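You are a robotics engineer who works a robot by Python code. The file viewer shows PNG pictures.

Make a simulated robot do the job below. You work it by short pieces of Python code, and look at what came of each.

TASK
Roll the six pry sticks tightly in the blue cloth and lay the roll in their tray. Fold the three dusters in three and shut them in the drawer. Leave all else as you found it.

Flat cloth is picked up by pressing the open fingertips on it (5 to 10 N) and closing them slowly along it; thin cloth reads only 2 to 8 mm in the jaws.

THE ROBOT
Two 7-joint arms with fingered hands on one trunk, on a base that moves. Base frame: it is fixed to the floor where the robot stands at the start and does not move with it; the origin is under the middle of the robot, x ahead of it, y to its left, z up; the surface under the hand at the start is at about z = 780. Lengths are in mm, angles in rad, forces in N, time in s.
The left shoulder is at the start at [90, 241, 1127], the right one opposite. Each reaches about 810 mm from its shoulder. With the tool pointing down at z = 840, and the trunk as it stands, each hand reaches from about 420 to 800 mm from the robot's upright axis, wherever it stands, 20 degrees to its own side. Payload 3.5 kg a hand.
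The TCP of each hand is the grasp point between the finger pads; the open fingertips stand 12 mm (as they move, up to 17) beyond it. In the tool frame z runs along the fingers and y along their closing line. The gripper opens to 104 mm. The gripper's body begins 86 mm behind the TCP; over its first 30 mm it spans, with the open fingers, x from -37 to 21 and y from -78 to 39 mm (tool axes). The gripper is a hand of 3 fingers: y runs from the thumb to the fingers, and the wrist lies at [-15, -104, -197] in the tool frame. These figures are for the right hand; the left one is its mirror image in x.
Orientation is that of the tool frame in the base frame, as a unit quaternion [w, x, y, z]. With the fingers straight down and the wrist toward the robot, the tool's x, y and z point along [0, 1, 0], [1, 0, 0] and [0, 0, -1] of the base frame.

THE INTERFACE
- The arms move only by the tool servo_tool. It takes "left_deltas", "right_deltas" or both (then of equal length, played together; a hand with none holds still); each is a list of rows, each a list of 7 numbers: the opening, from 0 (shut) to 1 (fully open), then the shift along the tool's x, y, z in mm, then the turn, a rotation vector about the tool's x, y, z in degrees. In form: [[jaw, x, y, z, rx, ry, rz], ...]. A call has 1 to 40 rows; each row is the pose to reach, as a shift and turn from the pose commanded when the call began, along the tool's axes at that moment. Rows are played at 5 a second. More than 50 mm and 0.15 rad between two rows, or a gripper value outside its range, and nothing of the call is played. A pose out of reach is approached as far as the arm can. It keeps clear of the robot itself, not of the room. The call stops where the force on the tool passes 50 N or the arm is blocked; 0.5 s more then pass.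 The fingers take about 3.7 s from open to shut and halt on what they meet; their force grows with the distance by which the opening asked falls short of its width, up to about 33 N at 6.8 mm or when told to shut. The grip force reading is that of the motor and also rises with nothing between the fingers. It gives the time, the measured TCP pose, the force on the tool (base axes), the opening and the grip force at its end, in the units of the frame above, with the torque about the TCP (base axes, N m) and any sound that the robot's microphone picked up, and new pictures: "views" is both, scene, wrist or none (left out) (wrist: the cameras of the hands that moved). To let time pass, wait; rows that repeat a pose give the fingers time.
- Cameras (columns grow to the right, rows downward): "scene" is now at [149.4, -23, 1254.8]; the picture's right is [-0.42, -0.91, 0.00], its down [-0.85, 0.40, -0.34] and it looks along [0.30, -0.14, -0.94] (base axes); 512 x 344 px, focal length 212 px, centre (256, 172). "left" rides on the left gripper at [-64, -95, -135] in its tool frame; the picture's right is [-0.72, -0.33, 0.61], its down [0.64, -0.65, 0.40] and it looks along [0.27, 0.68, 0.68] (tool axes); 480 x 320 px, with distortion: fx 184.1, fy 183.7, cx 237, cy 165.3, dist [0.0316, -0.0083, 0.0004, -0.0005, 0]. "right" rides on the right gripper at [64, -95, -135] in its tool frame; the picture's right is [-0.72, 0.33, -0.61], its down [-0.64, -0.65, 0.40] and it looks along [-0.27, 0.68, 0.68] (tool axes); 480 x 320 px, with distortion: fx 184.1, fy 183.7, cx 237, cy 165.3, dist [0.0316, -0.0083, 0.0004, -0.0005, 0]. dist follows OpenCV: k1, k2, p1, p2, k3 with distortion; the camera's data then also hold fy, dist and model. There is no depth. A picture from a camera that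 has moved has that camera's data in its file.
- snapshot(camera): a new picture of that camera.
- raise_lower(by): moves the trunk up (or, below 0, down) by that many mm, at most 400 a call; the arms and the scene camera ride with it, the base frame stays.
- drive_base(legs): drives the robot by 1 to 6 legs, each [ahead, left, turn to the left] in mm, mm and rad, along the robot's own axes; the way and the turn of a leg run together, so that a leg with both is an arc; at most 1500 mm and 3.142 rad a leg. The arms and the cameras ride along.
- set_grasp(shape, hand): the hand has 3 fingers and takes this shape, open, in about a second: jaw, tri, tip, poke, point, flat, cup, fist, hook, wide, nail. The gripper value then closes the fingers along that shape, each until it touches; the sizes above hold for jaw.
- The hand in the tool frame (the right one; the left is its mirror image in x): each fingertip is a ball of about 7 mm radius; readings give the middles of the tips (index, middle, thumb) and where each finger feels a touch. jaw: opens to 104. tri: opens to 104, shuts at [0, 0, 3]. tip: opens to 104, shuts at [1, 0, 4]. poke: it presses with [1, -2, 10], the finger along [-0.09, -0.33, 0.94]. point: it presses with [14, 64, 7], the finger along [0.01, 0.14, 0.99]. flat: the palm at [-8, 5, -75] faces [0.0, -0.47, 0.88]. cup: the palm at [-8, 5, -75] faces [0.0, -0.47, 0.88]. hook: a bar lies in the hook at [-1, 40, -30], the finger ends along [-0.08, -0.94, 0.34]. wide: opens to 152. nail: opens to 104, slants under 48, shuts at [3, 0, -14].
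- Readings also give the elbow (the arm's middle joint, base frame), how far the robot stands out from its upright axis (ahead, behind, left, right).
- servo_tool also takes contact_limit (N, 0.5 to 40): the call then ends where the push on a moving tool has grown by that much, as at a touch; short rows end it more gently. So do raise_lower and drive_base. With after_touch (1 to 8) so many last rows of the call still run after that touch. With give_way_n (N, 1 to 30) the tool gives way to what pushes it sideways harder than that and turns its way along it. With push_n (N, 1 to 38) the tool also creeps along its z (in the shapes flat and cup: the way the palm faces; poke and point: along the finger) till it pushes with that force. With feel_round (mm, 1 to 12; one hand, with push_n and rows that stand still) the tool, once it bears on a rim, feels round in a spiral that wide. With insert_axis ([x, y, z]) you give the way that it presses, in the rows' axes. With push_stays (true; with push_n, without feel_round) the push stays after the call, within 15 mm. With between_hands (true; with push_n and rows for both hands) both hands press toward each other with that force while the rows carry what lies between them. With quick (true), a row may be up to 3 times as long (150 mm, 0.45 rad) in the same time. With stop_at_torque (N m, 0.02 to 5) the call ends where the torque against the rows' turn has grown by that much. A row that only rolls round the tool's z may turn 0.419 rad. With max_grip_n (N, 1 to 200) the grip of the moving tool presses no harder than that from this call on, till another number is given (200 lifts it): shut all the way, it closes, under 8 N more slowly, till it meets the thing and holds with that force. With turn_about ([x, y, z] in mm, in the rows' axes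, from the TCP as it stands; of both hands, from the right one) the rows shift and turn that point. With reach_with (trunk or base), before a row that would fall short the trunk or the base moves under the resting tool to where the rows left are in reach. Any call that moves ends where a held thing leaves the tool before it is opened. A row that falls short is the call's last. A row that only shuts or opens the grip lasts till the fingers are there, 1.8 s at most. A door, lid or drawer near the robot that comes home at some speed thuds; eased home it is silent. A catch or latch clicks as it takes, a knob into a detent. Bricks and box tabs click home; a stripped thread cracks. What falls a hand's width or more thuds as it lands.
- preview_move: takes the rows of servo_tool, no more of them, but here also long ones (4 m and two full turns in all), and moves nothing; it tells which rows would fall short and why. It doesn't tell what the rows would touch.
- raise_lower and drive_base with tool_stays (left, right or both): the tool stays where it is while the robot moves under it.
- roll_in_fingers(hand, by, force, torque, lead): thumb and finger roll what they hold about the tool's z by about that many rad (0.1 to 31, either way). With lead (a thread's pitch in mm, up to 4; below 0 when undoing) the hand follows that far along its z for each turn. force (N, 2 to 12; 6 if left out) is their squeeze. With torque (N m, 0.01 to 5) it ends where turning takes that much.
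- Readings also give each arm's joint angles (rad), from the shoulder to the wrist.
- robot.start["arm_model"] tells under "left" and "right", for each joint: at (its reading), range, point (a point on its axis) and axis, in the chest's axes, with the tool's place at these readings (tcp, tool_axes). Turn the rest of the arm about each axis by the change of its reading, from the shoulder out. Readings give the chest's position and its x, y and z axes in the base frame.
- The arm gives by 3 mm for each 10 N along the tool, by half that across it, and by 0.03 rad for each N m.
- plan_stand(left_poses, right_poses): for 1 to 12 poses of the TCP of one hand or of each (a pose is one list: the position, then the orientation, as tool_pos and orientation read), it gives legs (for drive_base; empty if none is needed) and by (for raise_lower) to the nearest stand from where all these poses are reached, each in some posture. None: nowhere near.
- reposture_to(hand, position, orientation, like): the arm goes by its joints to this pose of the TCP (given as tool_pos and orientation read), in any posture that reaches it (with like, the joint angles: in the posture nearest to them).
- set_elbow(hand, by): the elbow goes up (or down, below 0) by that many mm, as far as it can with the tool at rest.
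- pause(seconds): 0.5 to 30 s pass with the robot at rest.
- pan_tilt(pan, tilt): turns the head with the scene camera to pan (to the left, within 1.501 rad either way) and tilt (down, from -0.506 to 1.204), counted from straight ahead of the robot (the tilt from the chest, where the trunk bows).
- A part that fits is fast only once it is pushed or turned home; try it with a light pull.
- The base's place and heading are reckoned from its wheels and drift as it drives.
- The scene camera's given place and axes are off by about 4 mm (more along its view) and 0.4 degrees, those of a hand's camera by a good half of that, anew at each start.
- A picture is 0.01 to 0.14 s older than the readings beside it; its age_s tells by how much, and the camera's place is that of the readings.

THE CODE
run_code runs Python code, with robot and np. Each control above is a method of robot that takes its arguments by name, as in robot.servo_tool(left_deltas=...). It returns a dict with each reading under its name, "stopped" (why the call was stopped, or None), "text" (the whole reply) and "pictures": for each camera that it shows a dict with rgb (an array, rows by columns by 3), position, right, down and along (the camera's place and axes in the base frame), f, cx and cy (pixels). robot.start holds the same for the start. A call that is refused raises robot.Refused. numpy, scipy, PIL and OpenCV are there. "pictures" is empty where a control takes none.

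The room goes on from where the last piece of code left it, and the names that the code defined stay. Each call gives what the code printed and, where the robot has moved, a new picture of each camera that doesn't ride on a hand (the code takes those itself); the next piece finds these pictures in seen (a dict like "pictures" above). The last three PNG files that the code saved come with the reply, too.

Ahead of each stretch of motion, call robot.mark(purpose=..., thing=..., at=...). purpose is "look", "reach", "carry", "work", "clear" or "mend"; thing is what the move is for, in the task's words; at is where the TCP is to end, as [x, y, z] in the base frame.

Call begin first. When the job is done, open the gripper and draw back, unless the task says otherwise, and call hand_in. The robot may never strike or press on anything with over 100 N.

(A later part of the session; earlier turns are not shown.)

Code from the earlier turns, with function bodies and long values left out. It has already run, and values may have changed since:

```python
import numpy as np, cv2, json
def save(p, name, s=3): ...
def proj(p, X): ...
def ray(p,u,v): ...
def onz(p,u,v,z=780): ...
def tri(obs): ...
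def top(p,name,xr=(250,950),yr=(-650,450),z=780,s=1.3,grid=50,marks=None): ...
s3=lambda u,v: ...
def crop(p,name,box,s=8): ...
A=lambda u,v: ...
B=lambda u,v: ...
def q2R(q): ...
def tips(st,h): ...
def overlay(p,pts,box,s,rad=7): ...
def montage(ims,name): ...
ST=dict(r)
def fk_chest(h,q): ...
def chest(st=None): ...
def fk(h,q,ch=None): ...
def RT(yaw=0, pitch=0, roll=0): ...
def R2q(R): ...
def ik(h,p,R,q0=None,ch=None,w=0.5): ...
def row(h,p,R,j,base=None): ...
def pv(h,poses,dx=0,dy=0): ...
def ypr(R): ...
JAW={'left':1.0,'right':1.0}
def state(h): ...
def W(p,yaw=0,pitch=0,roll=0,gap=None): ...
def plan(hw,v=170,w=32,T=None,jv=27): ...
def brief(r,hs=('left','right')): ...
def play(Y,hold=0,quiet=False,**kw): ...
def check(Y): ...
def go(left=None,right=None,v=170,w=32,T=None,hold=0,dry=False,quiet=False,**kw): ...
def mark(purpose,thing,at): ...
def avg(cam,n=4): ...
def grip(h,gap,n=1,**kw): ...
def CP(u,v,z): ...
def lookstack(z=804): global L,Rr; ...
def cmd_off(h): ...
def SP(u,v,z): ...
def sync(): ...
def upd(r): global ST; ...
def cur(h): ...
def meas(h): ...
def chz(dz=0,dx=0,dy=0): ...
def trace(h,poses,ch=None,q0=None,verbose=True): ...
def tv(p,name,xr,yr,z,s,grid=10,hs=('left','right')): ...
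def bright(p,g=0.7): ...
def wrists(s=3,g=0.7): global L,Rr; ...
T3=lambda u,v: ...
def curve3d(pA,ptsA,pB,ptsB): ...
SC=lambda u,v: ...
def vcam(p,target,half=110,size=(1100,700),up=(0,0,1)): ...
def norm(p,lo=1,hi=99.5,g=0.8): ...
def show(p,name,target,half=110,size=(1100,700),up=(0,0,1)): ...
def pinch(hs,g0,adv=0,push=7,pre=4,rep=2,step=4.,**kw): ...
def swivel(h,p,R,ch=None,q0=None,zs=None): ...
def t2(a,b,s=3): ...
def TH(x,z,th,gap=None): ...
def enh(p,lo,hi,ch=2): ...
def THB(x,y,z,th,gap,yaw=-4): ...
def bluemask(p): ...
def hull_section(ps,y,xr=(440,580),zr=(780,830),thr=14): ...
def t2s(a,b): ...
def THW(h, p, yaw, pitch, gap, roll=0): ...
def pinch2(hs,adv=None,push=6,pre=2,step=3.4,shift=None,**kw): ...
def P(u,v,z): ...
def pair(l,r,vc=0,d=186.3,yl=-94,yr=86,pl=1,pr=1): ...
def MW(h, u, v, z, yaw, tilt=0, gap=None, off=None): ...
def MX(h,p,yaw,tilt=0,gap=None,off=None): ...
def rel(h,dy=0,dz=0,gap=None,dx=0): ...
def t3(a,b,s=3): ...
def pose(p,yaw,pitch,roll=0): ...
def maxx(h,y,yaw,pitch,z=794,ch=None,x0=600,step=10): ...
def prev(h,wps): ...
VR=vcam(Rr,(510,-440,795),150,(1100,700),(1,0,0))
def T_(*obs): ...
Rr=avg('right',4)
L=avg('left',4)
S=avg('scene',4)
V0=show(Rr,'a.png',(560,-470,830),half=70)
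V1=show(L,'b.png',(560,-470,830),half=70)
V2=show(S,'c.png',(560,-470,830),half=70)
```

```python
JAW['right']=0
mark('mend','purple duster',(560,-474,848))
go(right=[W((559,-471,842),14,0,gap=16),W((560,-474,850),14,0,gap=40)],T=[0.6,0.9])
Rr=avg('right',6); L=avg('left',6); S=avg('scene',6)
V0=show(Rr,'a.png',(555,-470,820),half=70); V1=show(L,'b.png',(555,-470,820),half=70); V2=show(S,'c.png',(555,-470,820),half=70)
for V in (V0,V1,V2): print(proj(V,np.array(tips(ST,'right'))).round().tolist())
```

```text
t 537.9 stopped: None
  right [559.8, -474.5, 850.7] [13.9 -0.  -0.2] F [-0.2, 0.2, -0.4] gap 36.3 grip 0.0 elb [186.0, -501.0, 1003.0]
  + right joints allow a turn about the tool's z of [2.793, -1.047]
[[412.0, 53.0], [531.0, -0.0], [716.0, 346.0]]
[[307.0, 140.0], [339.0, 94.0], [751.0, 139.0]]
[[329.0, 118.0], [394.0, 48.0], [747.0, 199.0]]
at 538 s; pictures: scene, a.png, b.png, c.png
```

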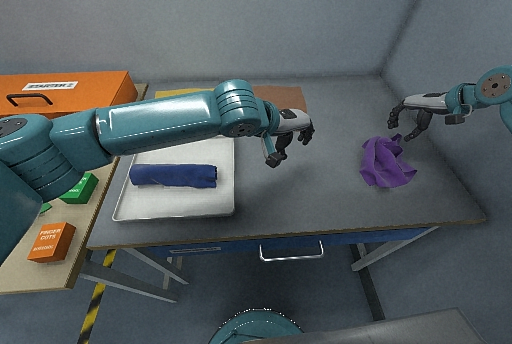

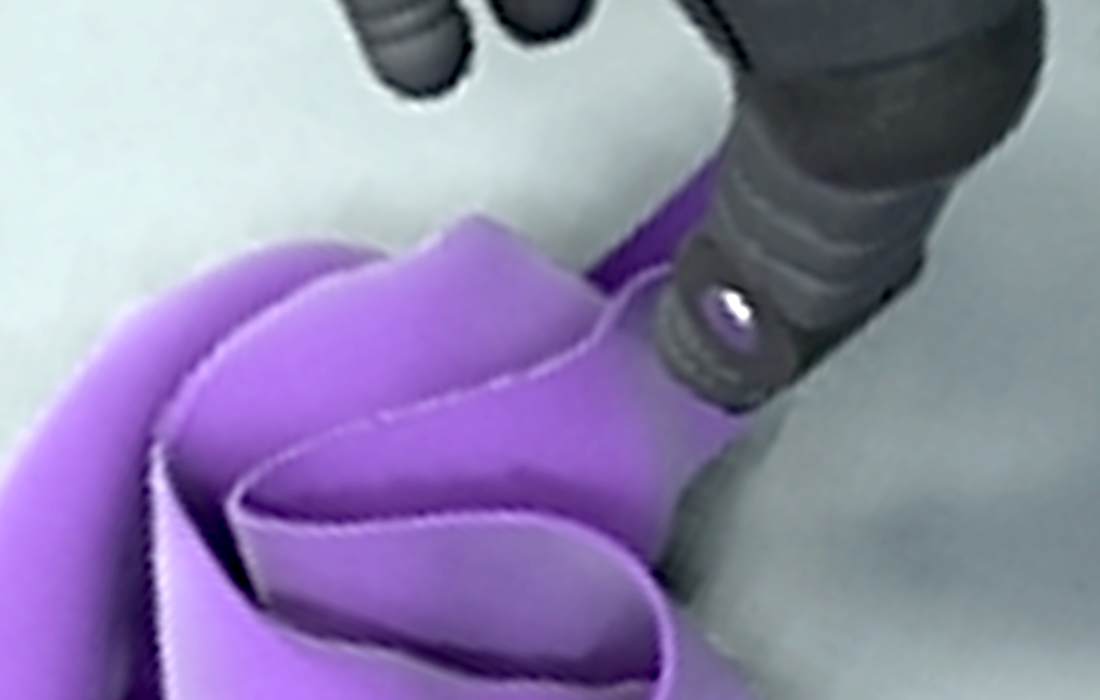

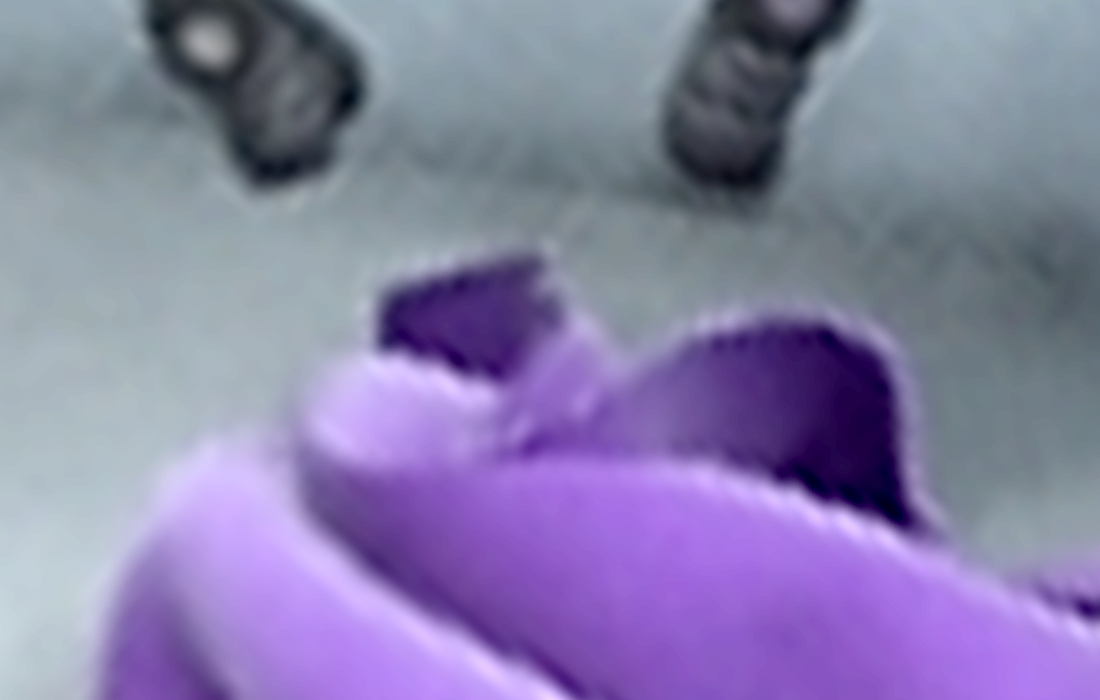

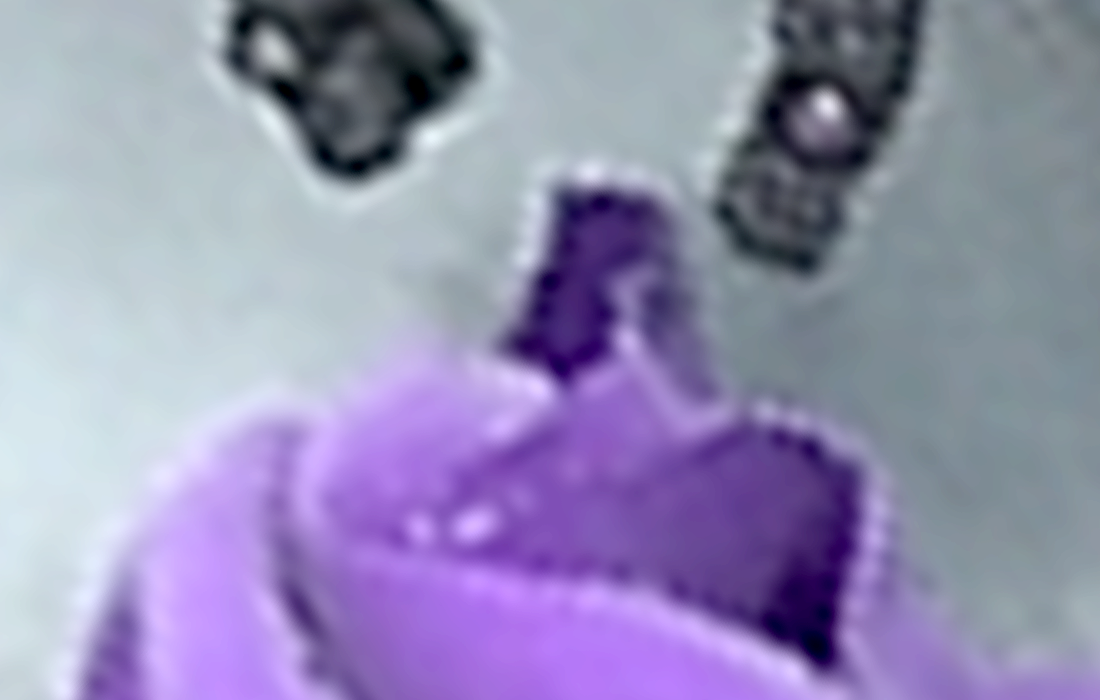

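```python
cl=lambda u,v:(V1,(u+28,v-5)); cs=lambda u,v:(V2,(u-20,v-6))
print('A',T_(cl(380,298),cs(560,185)))
print('B',T_(cl(542,255),cs(660,188)))
print('peak',T_(cl(560,315),cs(622,325),(V0,(590,340))))
print('peak2',T_(cl(548,285),cs(630,280),(V0,(645,270))))
print('pleat',T_(cl(365,355),cs(420,345),(V0,(475,215))))
print('foot',T_(cs(505,348),(V0,(585,278))))
for nm,(V,uv) in {'A':cs(560,185),'foot':cs(505,348)}.items():
    for z in (800,810,820,830): 
        X=onz(V,*uv,z); print(nm,z,X.round(),proj(V0,X).round(),proj(V1,X).round())
```

```text
A (array([ 595. , -515.3,  804.5]), [0.8, 0.8])
B (array([ 567.4, -504.8,  820.3]), [1.3, 1.3])
peak (array([ 551.3, -474.5,  824.4]), [0.3, 0.9, 0.7])
peak2 (array([ 558. , -484.5,  823.9]), [0.6, 1.4, 1.9])
pleat (array([ 577.3, -466.9,  816.9]), [1.7, 3.3, 3.2])
foot (array([ 575.7, -482.1,  804. ]), [0.5, 0.5])
A 800 [ 598. -520.  800.] [761. 120.] [406. 312.]
A 810 [ 589. -509.  810.] [725. 135.] [432. 282.]
A 820 [ 580. -498.  820.] [684. 153.] [459. 250.]
A 830 [ 571. -487.  830.] [637. 174.] [488. 216.]
foot 800 [ 580. -486.  800.] [600. 263.] [427. 417.]
foot 810 [ 571. -476.  810.] [555. 286.] [454. 386.]
foot 820 [ 562. -466.  820.] [502. 313.] [484. 353.]
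foot 830 [ 554. -456.  830.] [442. 343.] [515. 317.]
at 538 s; pictures: none, as the robot has not moved
```

```python
mark('mend','purple duster',(562,-492,801))
go(right=[W((564,-492,830),12,1,gap=44),W((564,-492,802),12,1,gap=42),W((562,-492,801),12,1,gap=0)],T=[0.6,0.7,1.8],hold=3)
Rr=avg('right',4); L=avg('left',4); S=avg('scene',4)
V0=show(Rr,'a.png',(555,-480,810),half=80); V1=show(L,'b.png',(555,-480,810),half=80); V2=show(S,'c.png',(555,-480,810),half=80)
```

```text
t 542.4 stopped: None
  right [562.0, -492.1, 801.1] [12.2  0.9 -0. ] F [0.9, 0.1, -0.4] gap 5.7 grip 32.8 elb [183.0, -493.0, 985.0]
  + left_mean force [-0.49, 0.67, -0.07]
  + right_mean force [0.85, 0.07, -0.53]
  + right joints allow a turn about the tool's z of [2.618, -0.873]
at 542 s; pictures: scene, a.png, b.png, c.png
```

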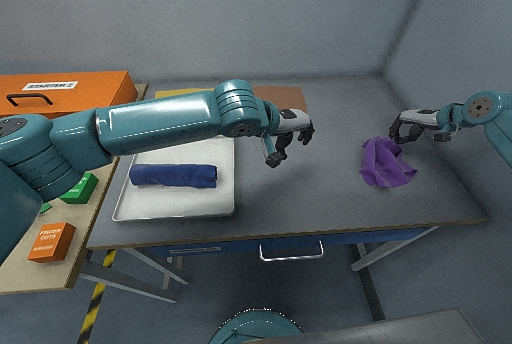

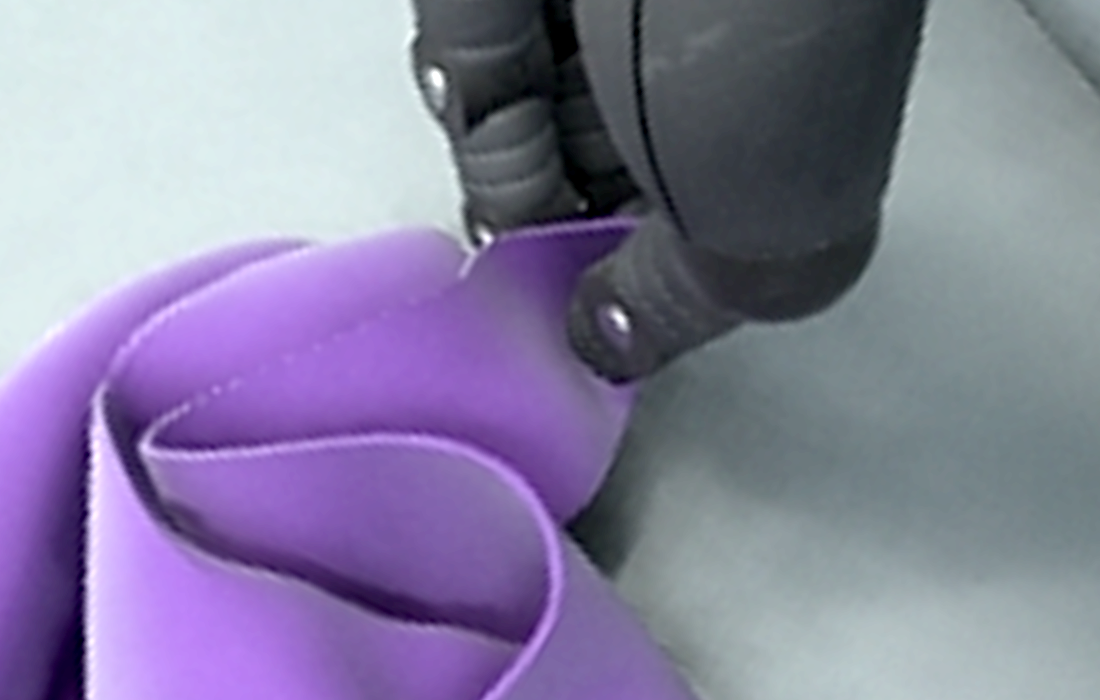

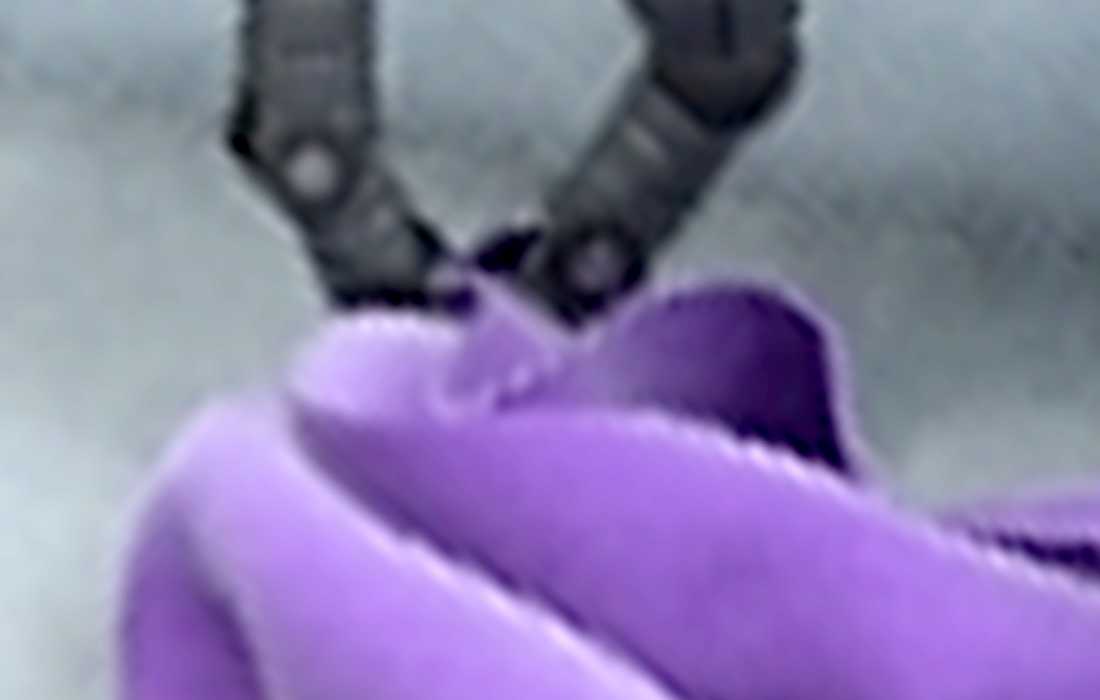

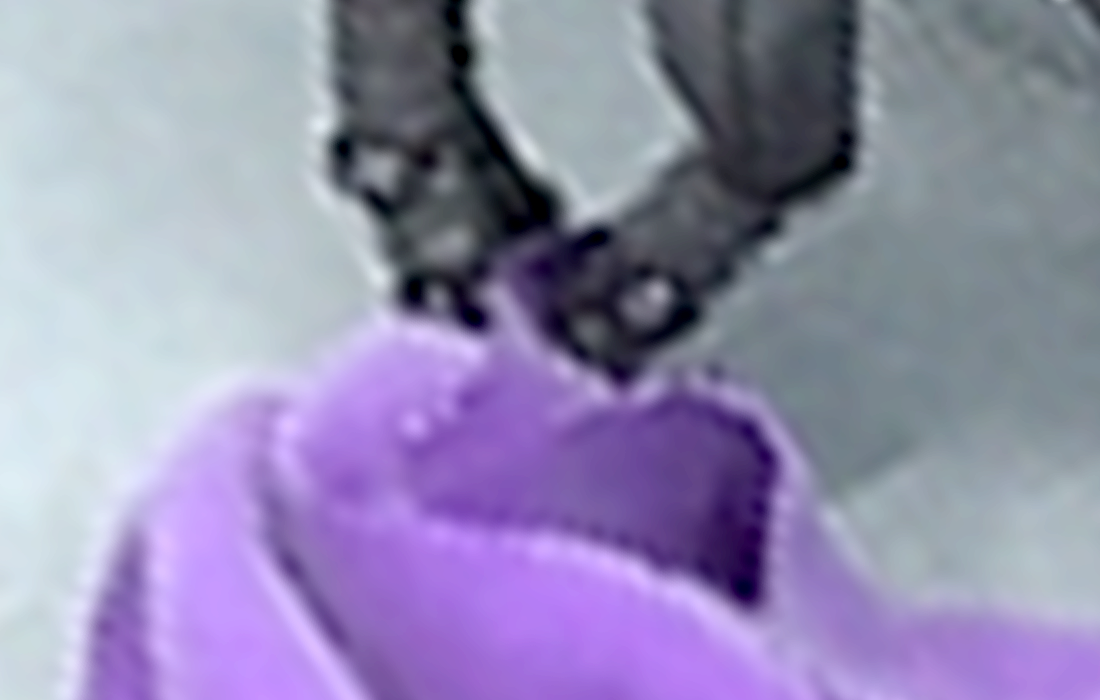

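```python
wr=[W((570,-470,900),10,8,gap=0),W((590,-390,1030),8,22),W((590,-290,1125),8,35)]
wl=[W((500,-135,885),-58,18),W((485,-115,885),-54,28),W((475,-100,885),-50,38,gap=44)]
trace('right',wr); trace('left',wl); go(left=wl,right=wr,dry=True);
```

```text
r [ 570 -470  900   10    8    0] err 0.0 margin 0.91 j4 elb [ 173. -509. 1012.] q4 1.60 q6 -1.08
   r [ 590 -390 1030    8   22    0] err 0.0 margin 0.62 j4 elb [ 202. -502. 1019.] q4 1.90 q6 -1.19
   r [ 590 -290 1125    8   35    0] err 0.0 margin 0.39 j4 elb [ 263. -466. 1019.] q4 2.12 q6 -1.36
   l [ 500 -135  885  -58   18    0] err 0.0 margin 0.64 j2 elb [ 376.  284. 1033.] q4 1.74 q6 -0.80
   l [ 485 -115  885  -54   28    0] err 0.0 margin 0.57 j4 elb [346. 318. 981.] q4 1.94 q6 -0.81
   l [ 475 -100  885  -50   38    0] err 0.0 margin 0.46 j4 elb [304. 337. 932.] q4 2.05 q6 -0.76
13 rows every row is in reach
left fingertips at the last pose, as now bent (base frame): [[488.0, -125.0, 901.0], [501.0, -114.0, 901.0], [460.0, -82.0, 863.0]]
right fingertips at the last pose, as now bent (base frame): [[597.0, -284.0, 1128.0], [596.0, -301.0, 1128.0], [588.0, -290.0, 1126.0]]
at 542 s; pictures: scene
```

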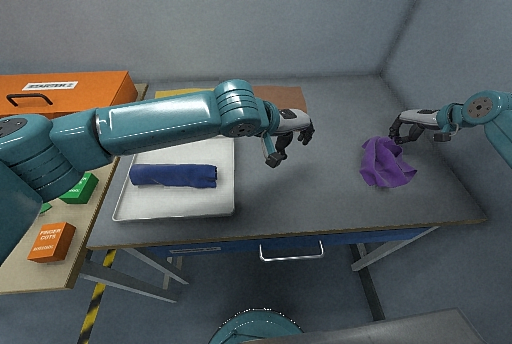

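```python
mark('carry','purple duster',(590,-285,1130))
wr=[W((572,-460,900),8,10,gap=0),W((592,-375,1035),6,24),W((590,-285,1130),8,35)]
go(left=wl,right=wr,v=170)
upd(robot.pause(seconds=0.8))
wrists(); S=avg('scene',4)
V1=show(L,'a.png',(590,-285,930),half=260); V2=show(S,'c.png',(590,-285,950),half=260)
```

```text
t 545.5 stopped: None
  left [475.1, -100.6, 885.3] [-50.1  38.   -0.1] F [-0.1, 0.7, -0.2] gap 43.8 grip 0.2 elb [311.0, 340.0, 942.0]
  right [589.4, -285.3, 1130.8] [ 7.8 35.1  0.3] F [0.4, 0.1, -0.2] gap 5.7 grip 32.8 elb [265.0, -468.0, 1027.0]
  + left joints allow a turn about the tool's z of [5.585, -1.396]
  + right joints allow a turn about the tool's z of [0.873, -3.491]
at 547 s; pictures: scene, b.png, a.png, c.png
```

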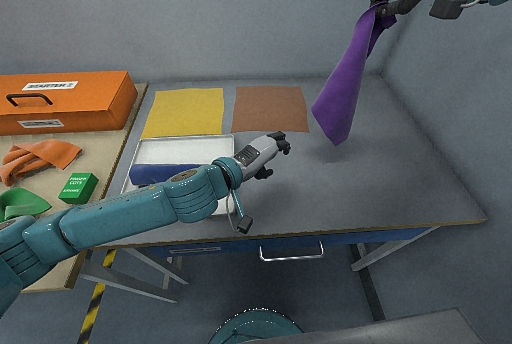

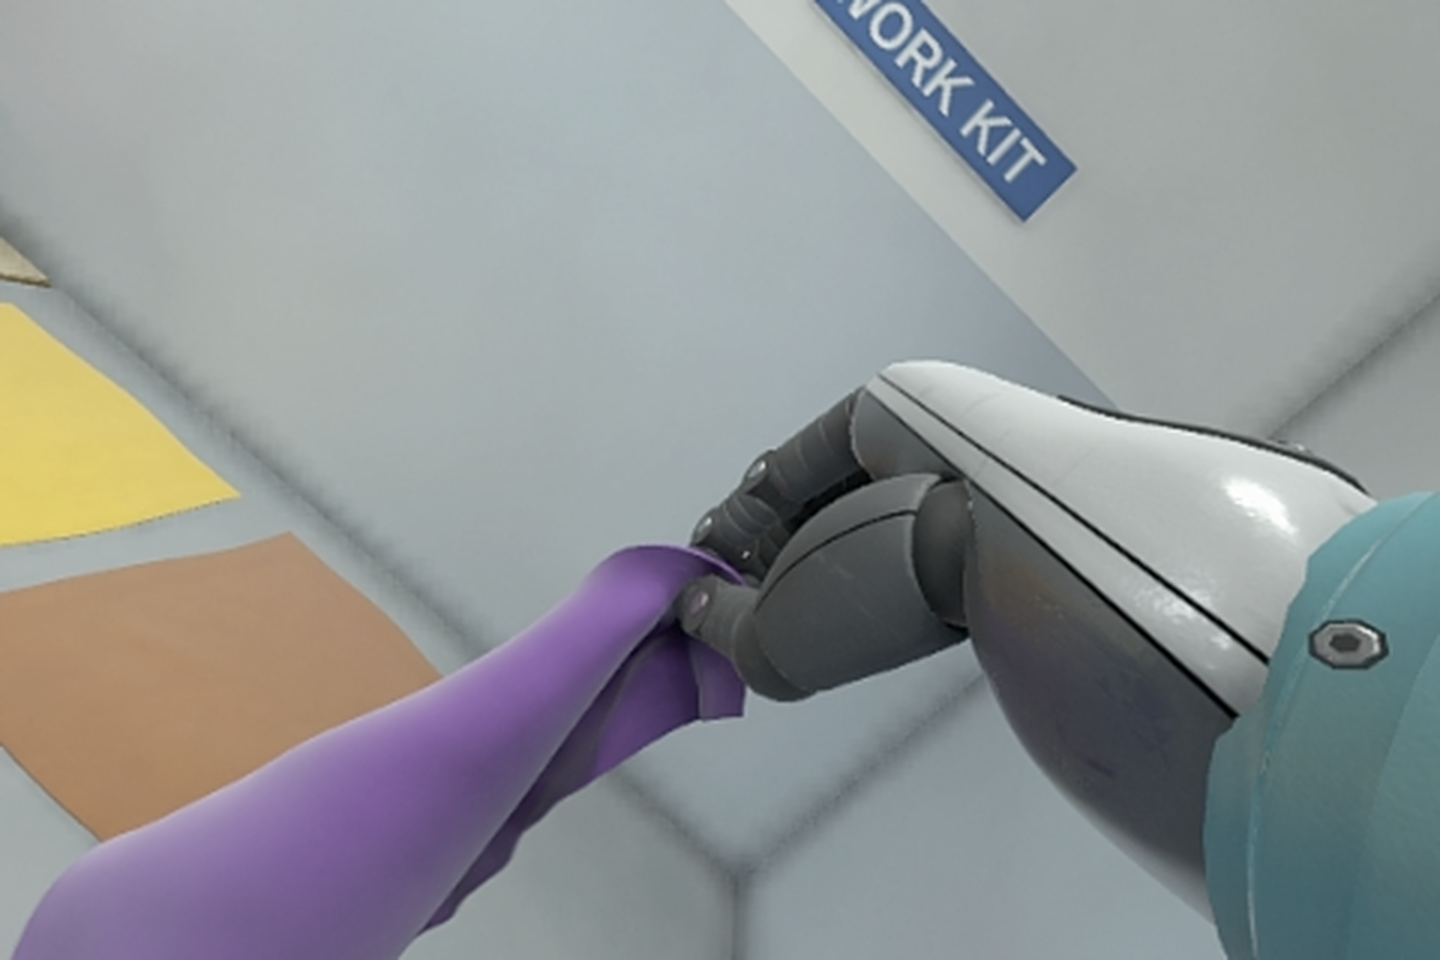

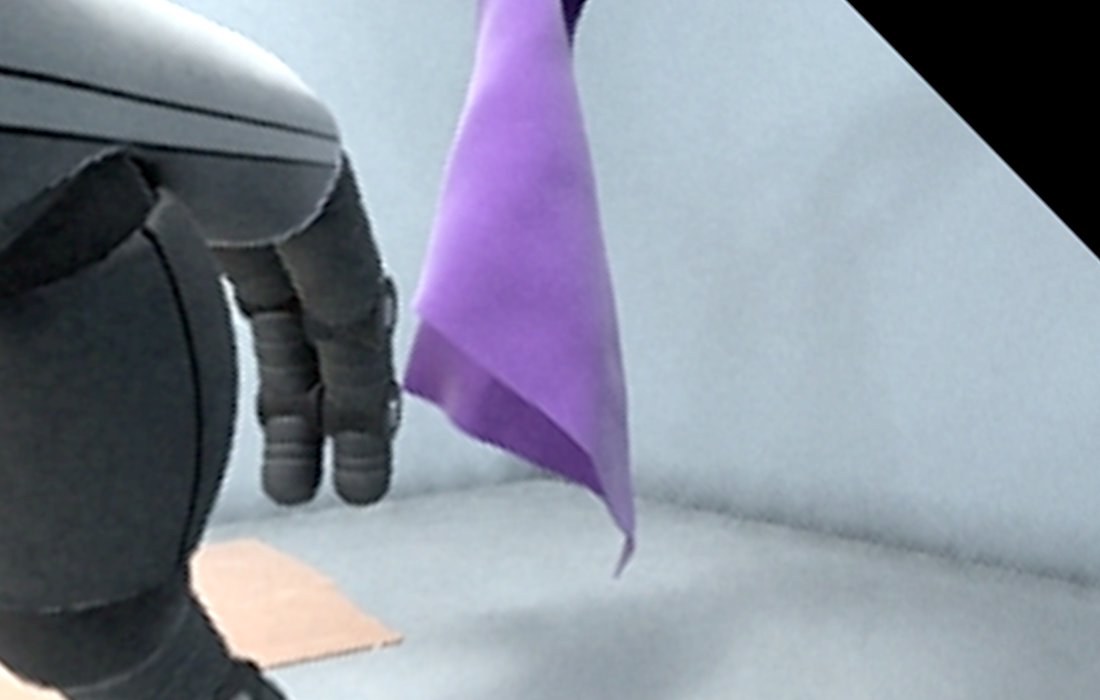

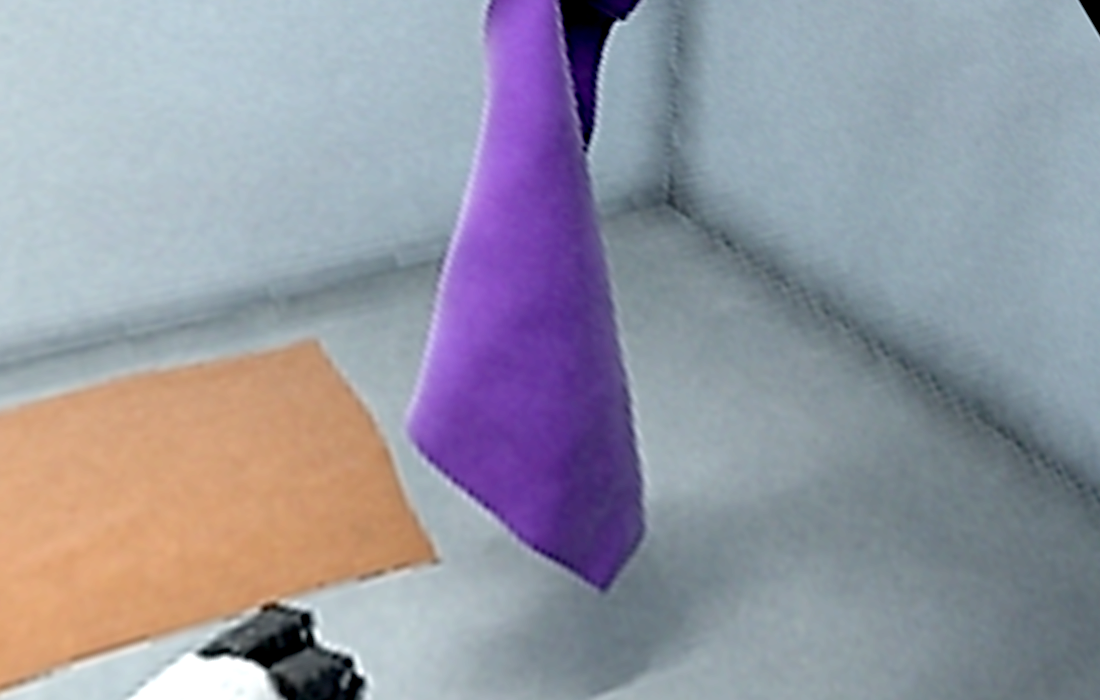

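```python
V1=show(L,'a.png',(590,-270,900),half=150); V2=show(S,'c.png',(590,-270,900),half=150)
Vb=show(L,'b.png',(590,-285,1040),half=200)
```

```text
at 547 s; pictures: a.png, c.png, b.png
```

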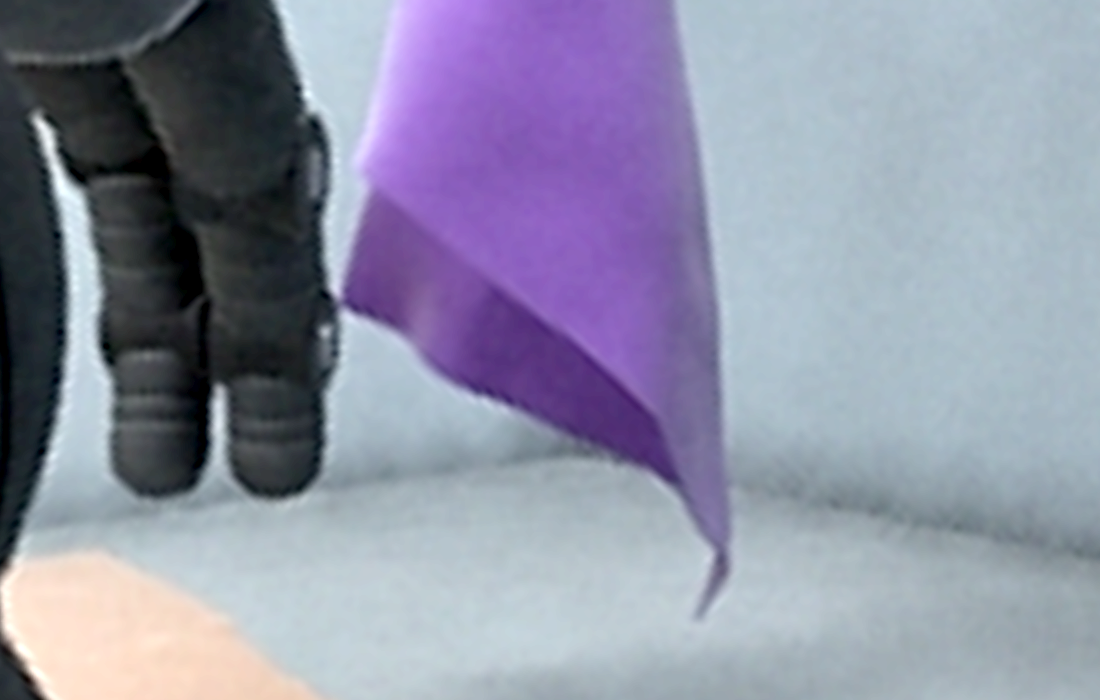

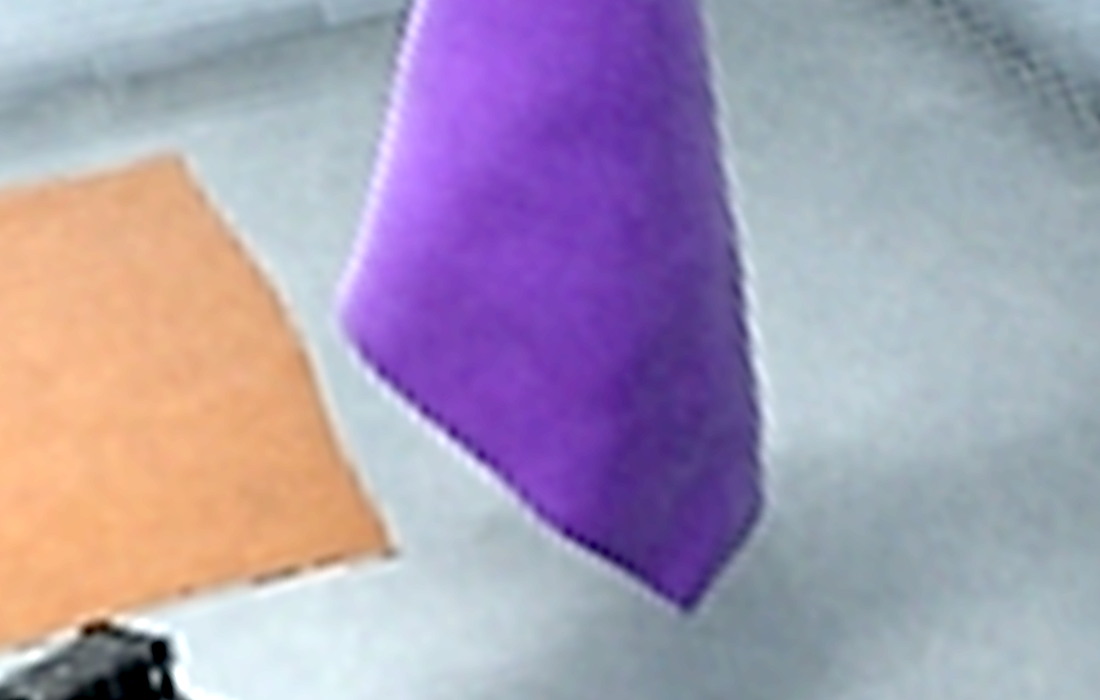

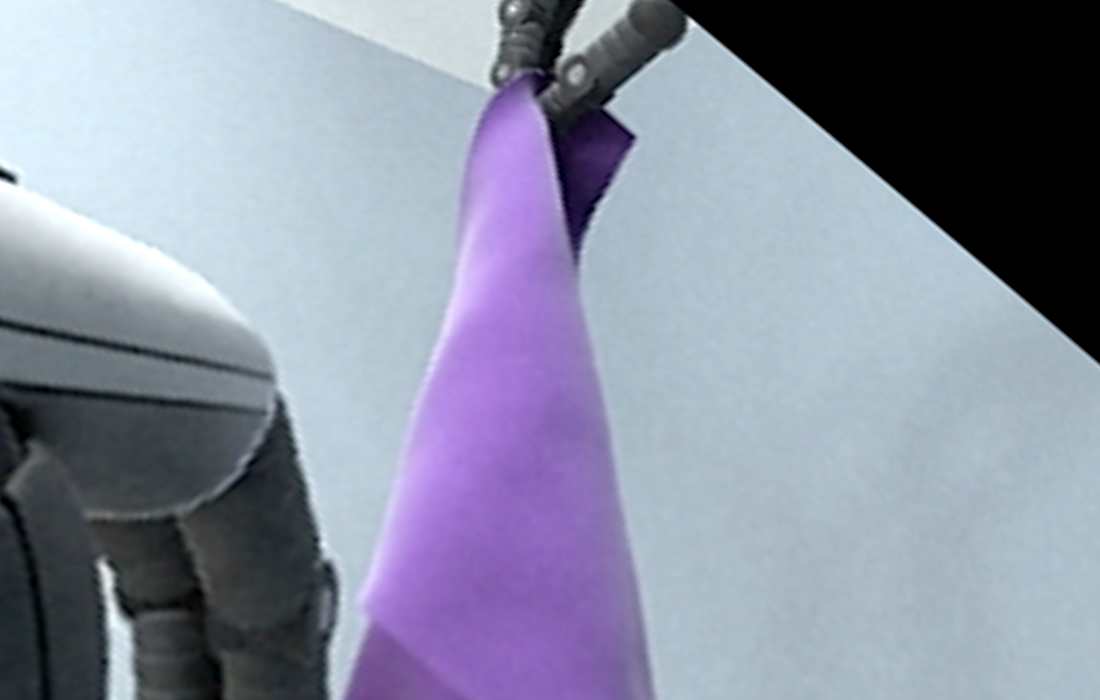

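```python
G=state('right')[:3]
for nm,a,b in [('side',(360,168),(340,322)),('side2',(340,303),(340,322)),('low',(698,617),(690,608)),('low2',(728,545),(690,608)),('low3',(698,617),(765,508)),('low4',(675,485),(765,508))]:
    X,e=T_((V1,(a[0]+8,a[1])),(V2,(b[0]-8,b[1]))); print(nm,X,e,np.linalg.norm(X-G).round())
for uv in [(360,168),(340,303),(698,617),(655,412)]:
    d=ray(V1,*uv); print(uv,[( (V1['position']+t*d).round().tolist(), round(np.linalg.norm(V1['position']+t*d-G)), proj(V2,V1['position']+t*d).round().tolist()) for t in (300,340,380)])
print(V1['position'])
```

```text
side [ 574.8 -198.7  946.6] [0.4, 0.4] 204.0
side2 [ 613.8 -218.4  914.2] [1.7, 1.7] 228.0
low [ 546.2 -285.6  831.5] [0.7, 0.7] 302.0
low2 [ 524.1 -269.6  857.2] [0.4, 0.4] 281.0
low3 [ 592.3 -344.4  808.9] [3.0, 3.0] 327.0
low4 [ 555.4 -303.5  859.7] [12.1, 12.1] 273.0
(360, 168) [([569.0, -193.0, 946.0], 207, [324.0, 342.0]), ([602.0, -216.0, 948.0], 196, [345.0, 242.0]), ([635.0, -240.0, 950.0], 192, [365.0, 152.0])]
(340, 303) [([572.0, -189.0, 917.0], 235, [312.0, 438.0]), ([605.0, -212.0, 914.0], 229, [332.0, 348.0]), ([638.0, -235.0, 912.0], 229, [350.0, 267.0])]
(698, 617) [([511.0, -240.0, 849.0], 296, [613.0, 705.0]), ([536.0, -269.0, 837.0], 298, [652.0, 636.0]), ([560.0, -298.0, 826.0], 306, [687.0, 575.0])]
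(655, 412) [([524.0, -240.0, 892.0], 251, [588.0, 547.0]), ([551.0, -270.0, 887.0], 247, [627.0, 466.0]), ([578.0, -299.0, 881.0], 250, [662.0, 393.0])]
[325.2 -19.6 932.6]
at 547 s; pictures: none, as the robot has not moved
```

```python
CP=np.array([567,-223,951.]); o=(-28,-3,-42); R=RT(*o); print(R.round(2))
wl=[W((520,-120,950),-40,18,-22,gap=48),W(CP-62*R[:,2],*o,gap=48)]
trace('left',wl+[W(CP-3*R[:,2],*o)]); print('cam',CP+R@[-64,-95,-135],'rcam',Rr['position'])
go(left=wl,dry=True);
```

```text
[[ 0.32  0.88 -0.35]
 [ 0.67 -0.47 -0.57]
 [-0.67 -0.05 -0.74]]
   l [ 520 -120  950  -40   18  -22] err 0.0 margin 0.69 j2 elb [ 366.  300. 1013.] q4 1.74 q6 -0.88
   l [ 589 -188  997  -28   -3  -42] err 0.0 margin 0.28 j2 elb [ 382.  179. 1067.] q4 0.94 q6 -1.05
   l [ 568 -221  953  -28   -3  -42] err 0.0 margin 0.22 j2 elb [ 372.  161. 1044.] q4 0.94 q6 -0.96
cam [ 509.92976975 -144.21365551 1098.92464548] rcam [ 427.  -244.9 1186.7]
11 rows every row is in reach
left fingertips at the last pose, as now bent (base frame): [[611.0, -207.0, 996.0], [617.0, -195.0, 985.0], [562.0, -175.0, 996.0]]
at 549 s; pictures: scene
```

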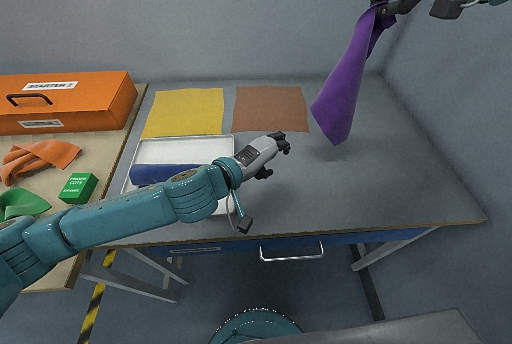

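```python
mark('reach','purple duster',CP)
wl=[W((520,-115,945),-40,18,-22,gap=48),W((590,-176,982),*o,gap=48)]
go(left=wl,v=150,w=36)
L=avg('left',4); S=avg('scene',4); Rr=avg('right',4)
V1=show(L,'a.png',(580,-205,955),half=90); V2=show(S,'c.png',(580,-205,955),half=100); V0=show(Rr,'b.png',(580,-205,955),half=110)
for V in (V1,V0,V2): print(proj(V,np.array(tips(ST,'left'))).round().tolist(), proj(V,np.array([574.8,-198.7,946.6])).round(), proj(V,CP).round())
```

```text
t 552.0 stopped: None
  left [590.0, -175.5, 981.8] [-27.8  -3.2 -41.8] F [0.5, 0.7, -1.7] gap 46.5 grip 0.1 elb [388.0, 203.0, 1080.0]
  + left joints allow a turn about the tool's z of [0.698, -0.873]
[[315.0, 222.0], [263.0, 313.0], [557.0, 531.0]] [564. 418.] [661. 308.]
[[551.0, 129.0], [503.0, 140.0], [303.0, 304.0]] [514. 387.] [622. 434.]
[[427.0, 150.0], [362.0, 203.0], [376.0, 341.0]] [531. 411.] [670. 381.]
at 552 s; pictures: scene, a.png, c.png, b.png
```

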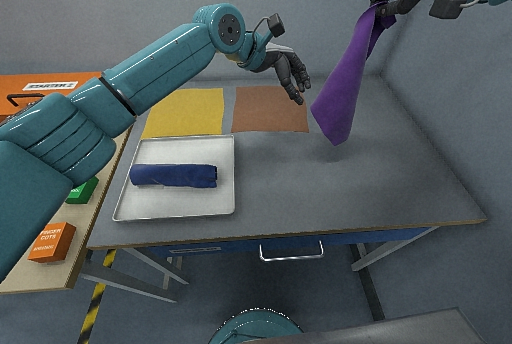

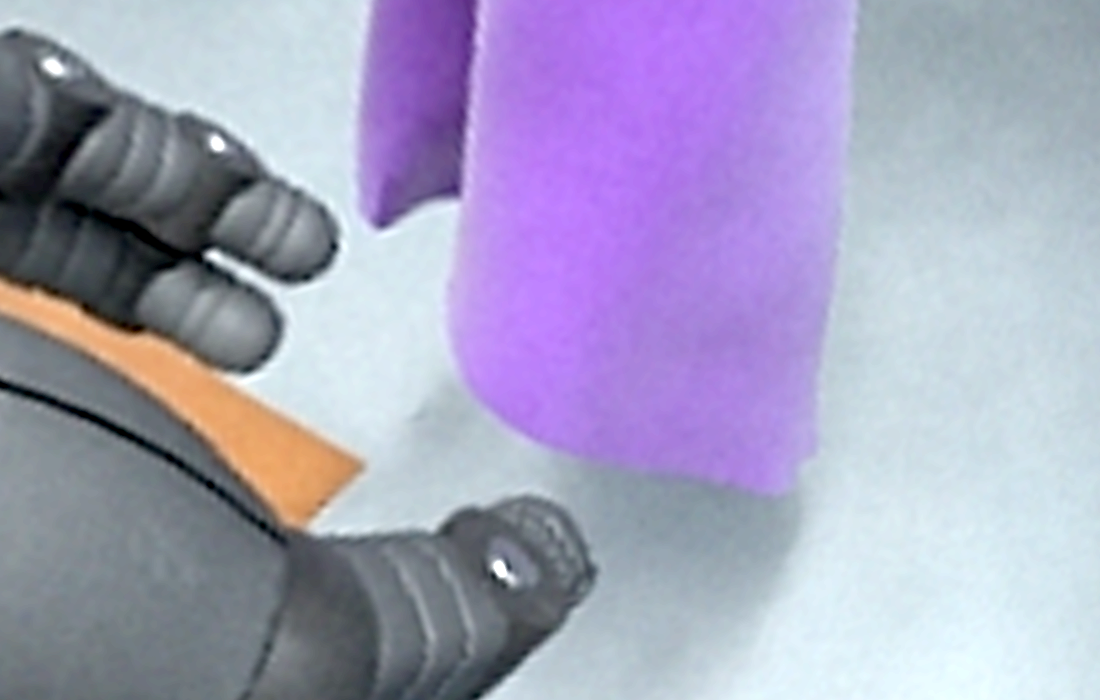

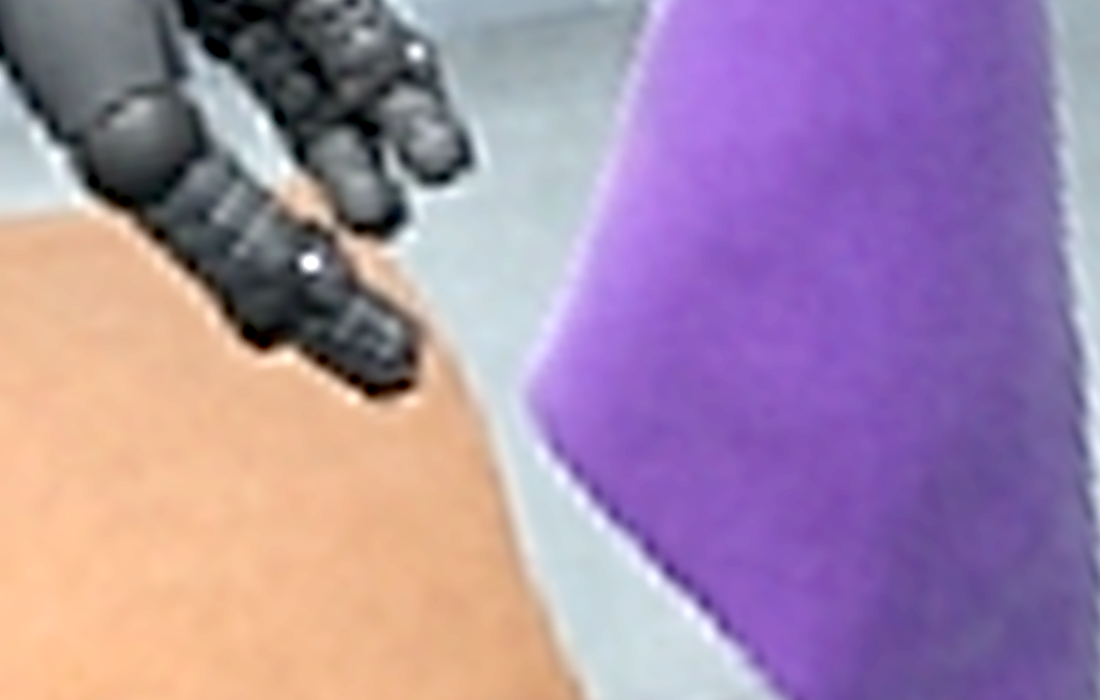

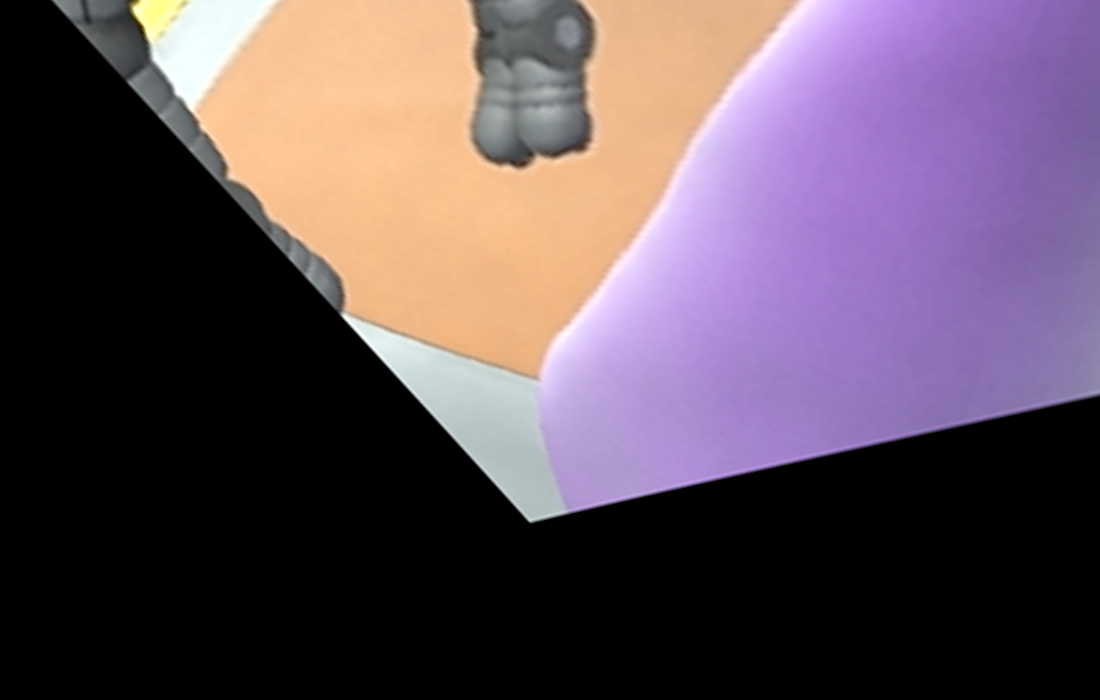

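```python
for X in [(569,-193,946),(585,-204,947),(594,-210,947.5),(602,-216,948),(618,-228,949),(635,-240,950)]: print(X,proj(V1,np.array(X,float)).round(),proj(V0,np.array(X,float)).round(),proj(V2,np.array(X,float)).round())
for X in [(605,-212,914),(638,-235,912),(655,-247,911),(680,-265,908)]: print(X,proj(V1,np.array(X,float)).round())
print(T_((V1,(452,300)),(V0,(560,338))))
print(T_((V1,(452,300)),(V2,(550,350))))
print(V1['position'].round())
L=avg('left',8); V1b=show(L,'a.png',(595,-215,985),half=110)
```

```text
(569, -193, 946) [583. 459.] [479. 406.] [516. 439.]
(585, -204, 947) [521. 371.] [551. 351.] [533. 373.]
(594, -210, 947.5) [487. 325.] [590. 322.] [542. 337.]
(602, -216, 948) [460. 284.] [627. 296.] [552. 306.]
(618, -228, 949) [409. 204.] [697. 247.] [572. 245.]
(635, -240, 950) [357. 129.] [766. 196.] [589. 185.]
(605, -212, 914) [448. 397.]
(638, -235, 912) [356. 266.]
(655, -247, 911) [314. 205.]
(680, -265, 908) [260. 127.]
(array([ 594.4, -206.8,  950. ]), [6.7, 6.7])
(array([ 606.2, -218.6,  935.3]), [1.3, 1.3])
[ 534.  -97. 1130.]
at 552 s; pictures: a.png
```

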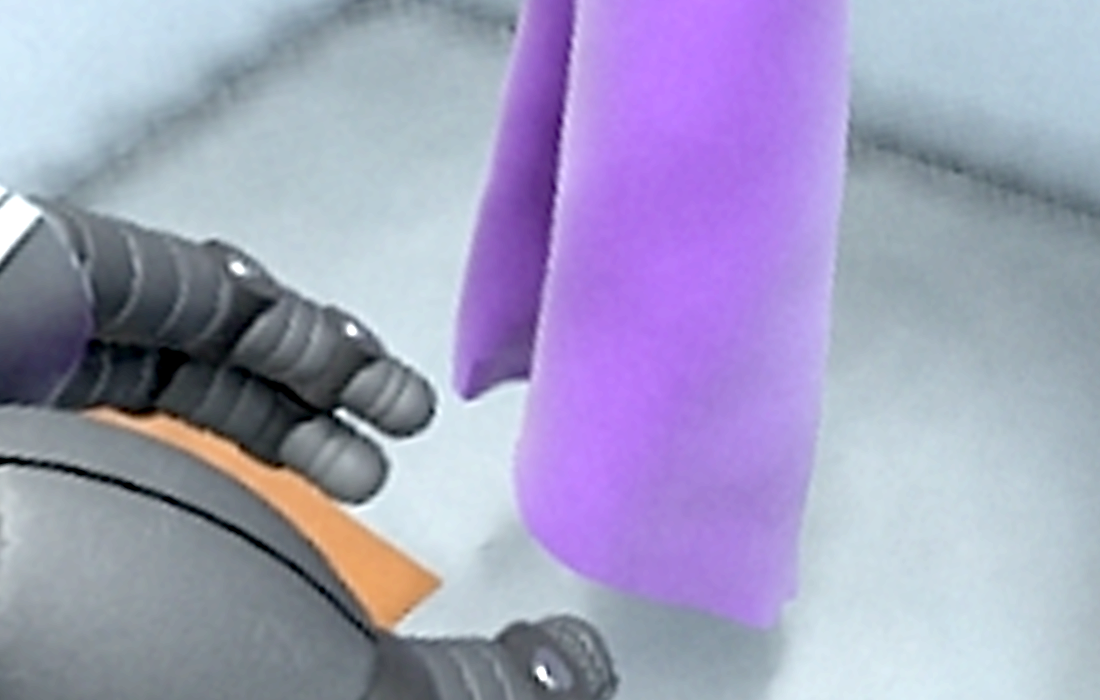

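```python
D=np.array([-45,55,0.]); CP=np.array([583,-213,968.])+D; o=(-55,0,-38); R=RT(*o); print(R.round(2),CP)
wl=[W(CP-58*R[:,2],*o,gap=40)]; wr=[W(state('right')[:3]+D,*state('right')[3:6])]
trace('left',wl+[W(CP-3*R[:,2],*o)]); trace('right',wr); print('cam',CP-58*R[:,2]+R@[-64,-95,-135],'rcam',Rr['position']+D)
print('wrist L',CP-58*R[:,2]+R@[15,-104,-197], 'wrist R',state('right')[:3]+D+cur('right')[1]@[-15,-104,-197])
go(left=wl,right=wr,dry=True);
```

```text
[[ 0.65  0.57 -0.5 ]
 [ 0.45 -0.82 -0.35]
 [-0.62  0.   -0.79]] [ 538. -158.  968.]
   l [ 567 -138 1014  -55    0  -38] err 0.0 margin 0.26 j2 elb [ 386.  175. 1109.] q4 0.63 q6 -1.29
   l [ 540 -157  970  -55    0  -38] err 0.0 margin 0.32 j2 elb [ 384.  190. 1069.] q4 0.86 q6 -1.18
   r [ 544 -231 1131    8   35    0] err 0.0 margin 0.18 j4 elb [ 284. -453. 1027.] q4 2.33 q6 -1.57
cam [ 539.53202761  -40.95367679 1159.48840987] rcam [ 382.  -189.8 1187.5]
wrist L [ 616.63225072   24.01945193 1159.70782004] wrist R [ 350.28905737 -273.96400331 1232.43137612]
6 rows every row is in reach
left fingertips at the last pose, as now bent (base frame): [[579.0, -167.0, 1014.0], [590.0, -159.0, 1004.0], [548.0, -113.0, 1011.0]]
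right fingertips at the last pose, as now bent (base frame): [[552.0, -224.0, 1133.0], [551.0, -241.0, 1133.0], [543.0, -230.0, 1131.0]]
at 552 s; pictures: scene
```

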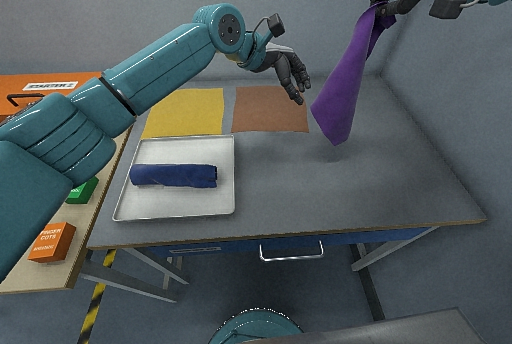

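```python
D=np.array([-38,55,0.]); CP=np.array([583,-213,968.])+D
wl=[W(CP-52*R[:,2]+[0,6,-6],*o,gap=42)]; wr=[W(state('right')[:3]+D,*state('right')[3:6])]
mark('reach','purple duster',CP)
go(left=wl,right=wr,T=[1.6],hold=2)
L=avg('left',4); S=avg('scene',4); Rr=avg('right',4)
C=np.array([602,-216,948.])+D
V1=show(L,'a.png',C+[-10,0,15],half=90); V2=show(S,'c.png',C+[-10,0,15],half=100); V0=show(Rr,'b.png',C+[-10,0,15],half=110)
for V in (V1,V0,V2): print(proj(V,np.array(tips(ST,'left'))).round().tolist(), proj(V,C).round(), proj(V,CP).round())
```

```text
t 554.0 stopped: None
  left [571.7, -133.5, 1002.7] [-54.8   0.3 -38.2] F [0.5, 0.1, -2.1] gap 41.1 grip 0.0 elb [388.0, 184.0, 1125.0]
  right [552.2, -230.8, 1130.5] [ 7.8 35.   0.4] F [1.1, 0.3, 0.5] gap 5.7 grip 33.2 elb [286.0, -450.0, 1027.0]
  + left_mean force [0.4, -0.02, -1.95]
  + right_mean force [1.26, 0.64, 0.54]
  + left joints allow a turn about the tool's z of [0.175, -1.047]
  + right joints allow a turn about the tool's z of [1.92, -3.84]
[[353.0, 179.0], [277.0, 259.0], [520.0, 523.0]] [492. 395.] [605. 352.]
[[573.0, 106.0], [545.0, 101.0], [278.0, 191.0]] [558. 355.] [527. 369.]
[[491.0, 87.0], [434.0, 112.0], [273.0, 241.0]] [530. 384.] [553. 360.]
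at 554 s; pictures: scene, a.png, c.png, b.png
```

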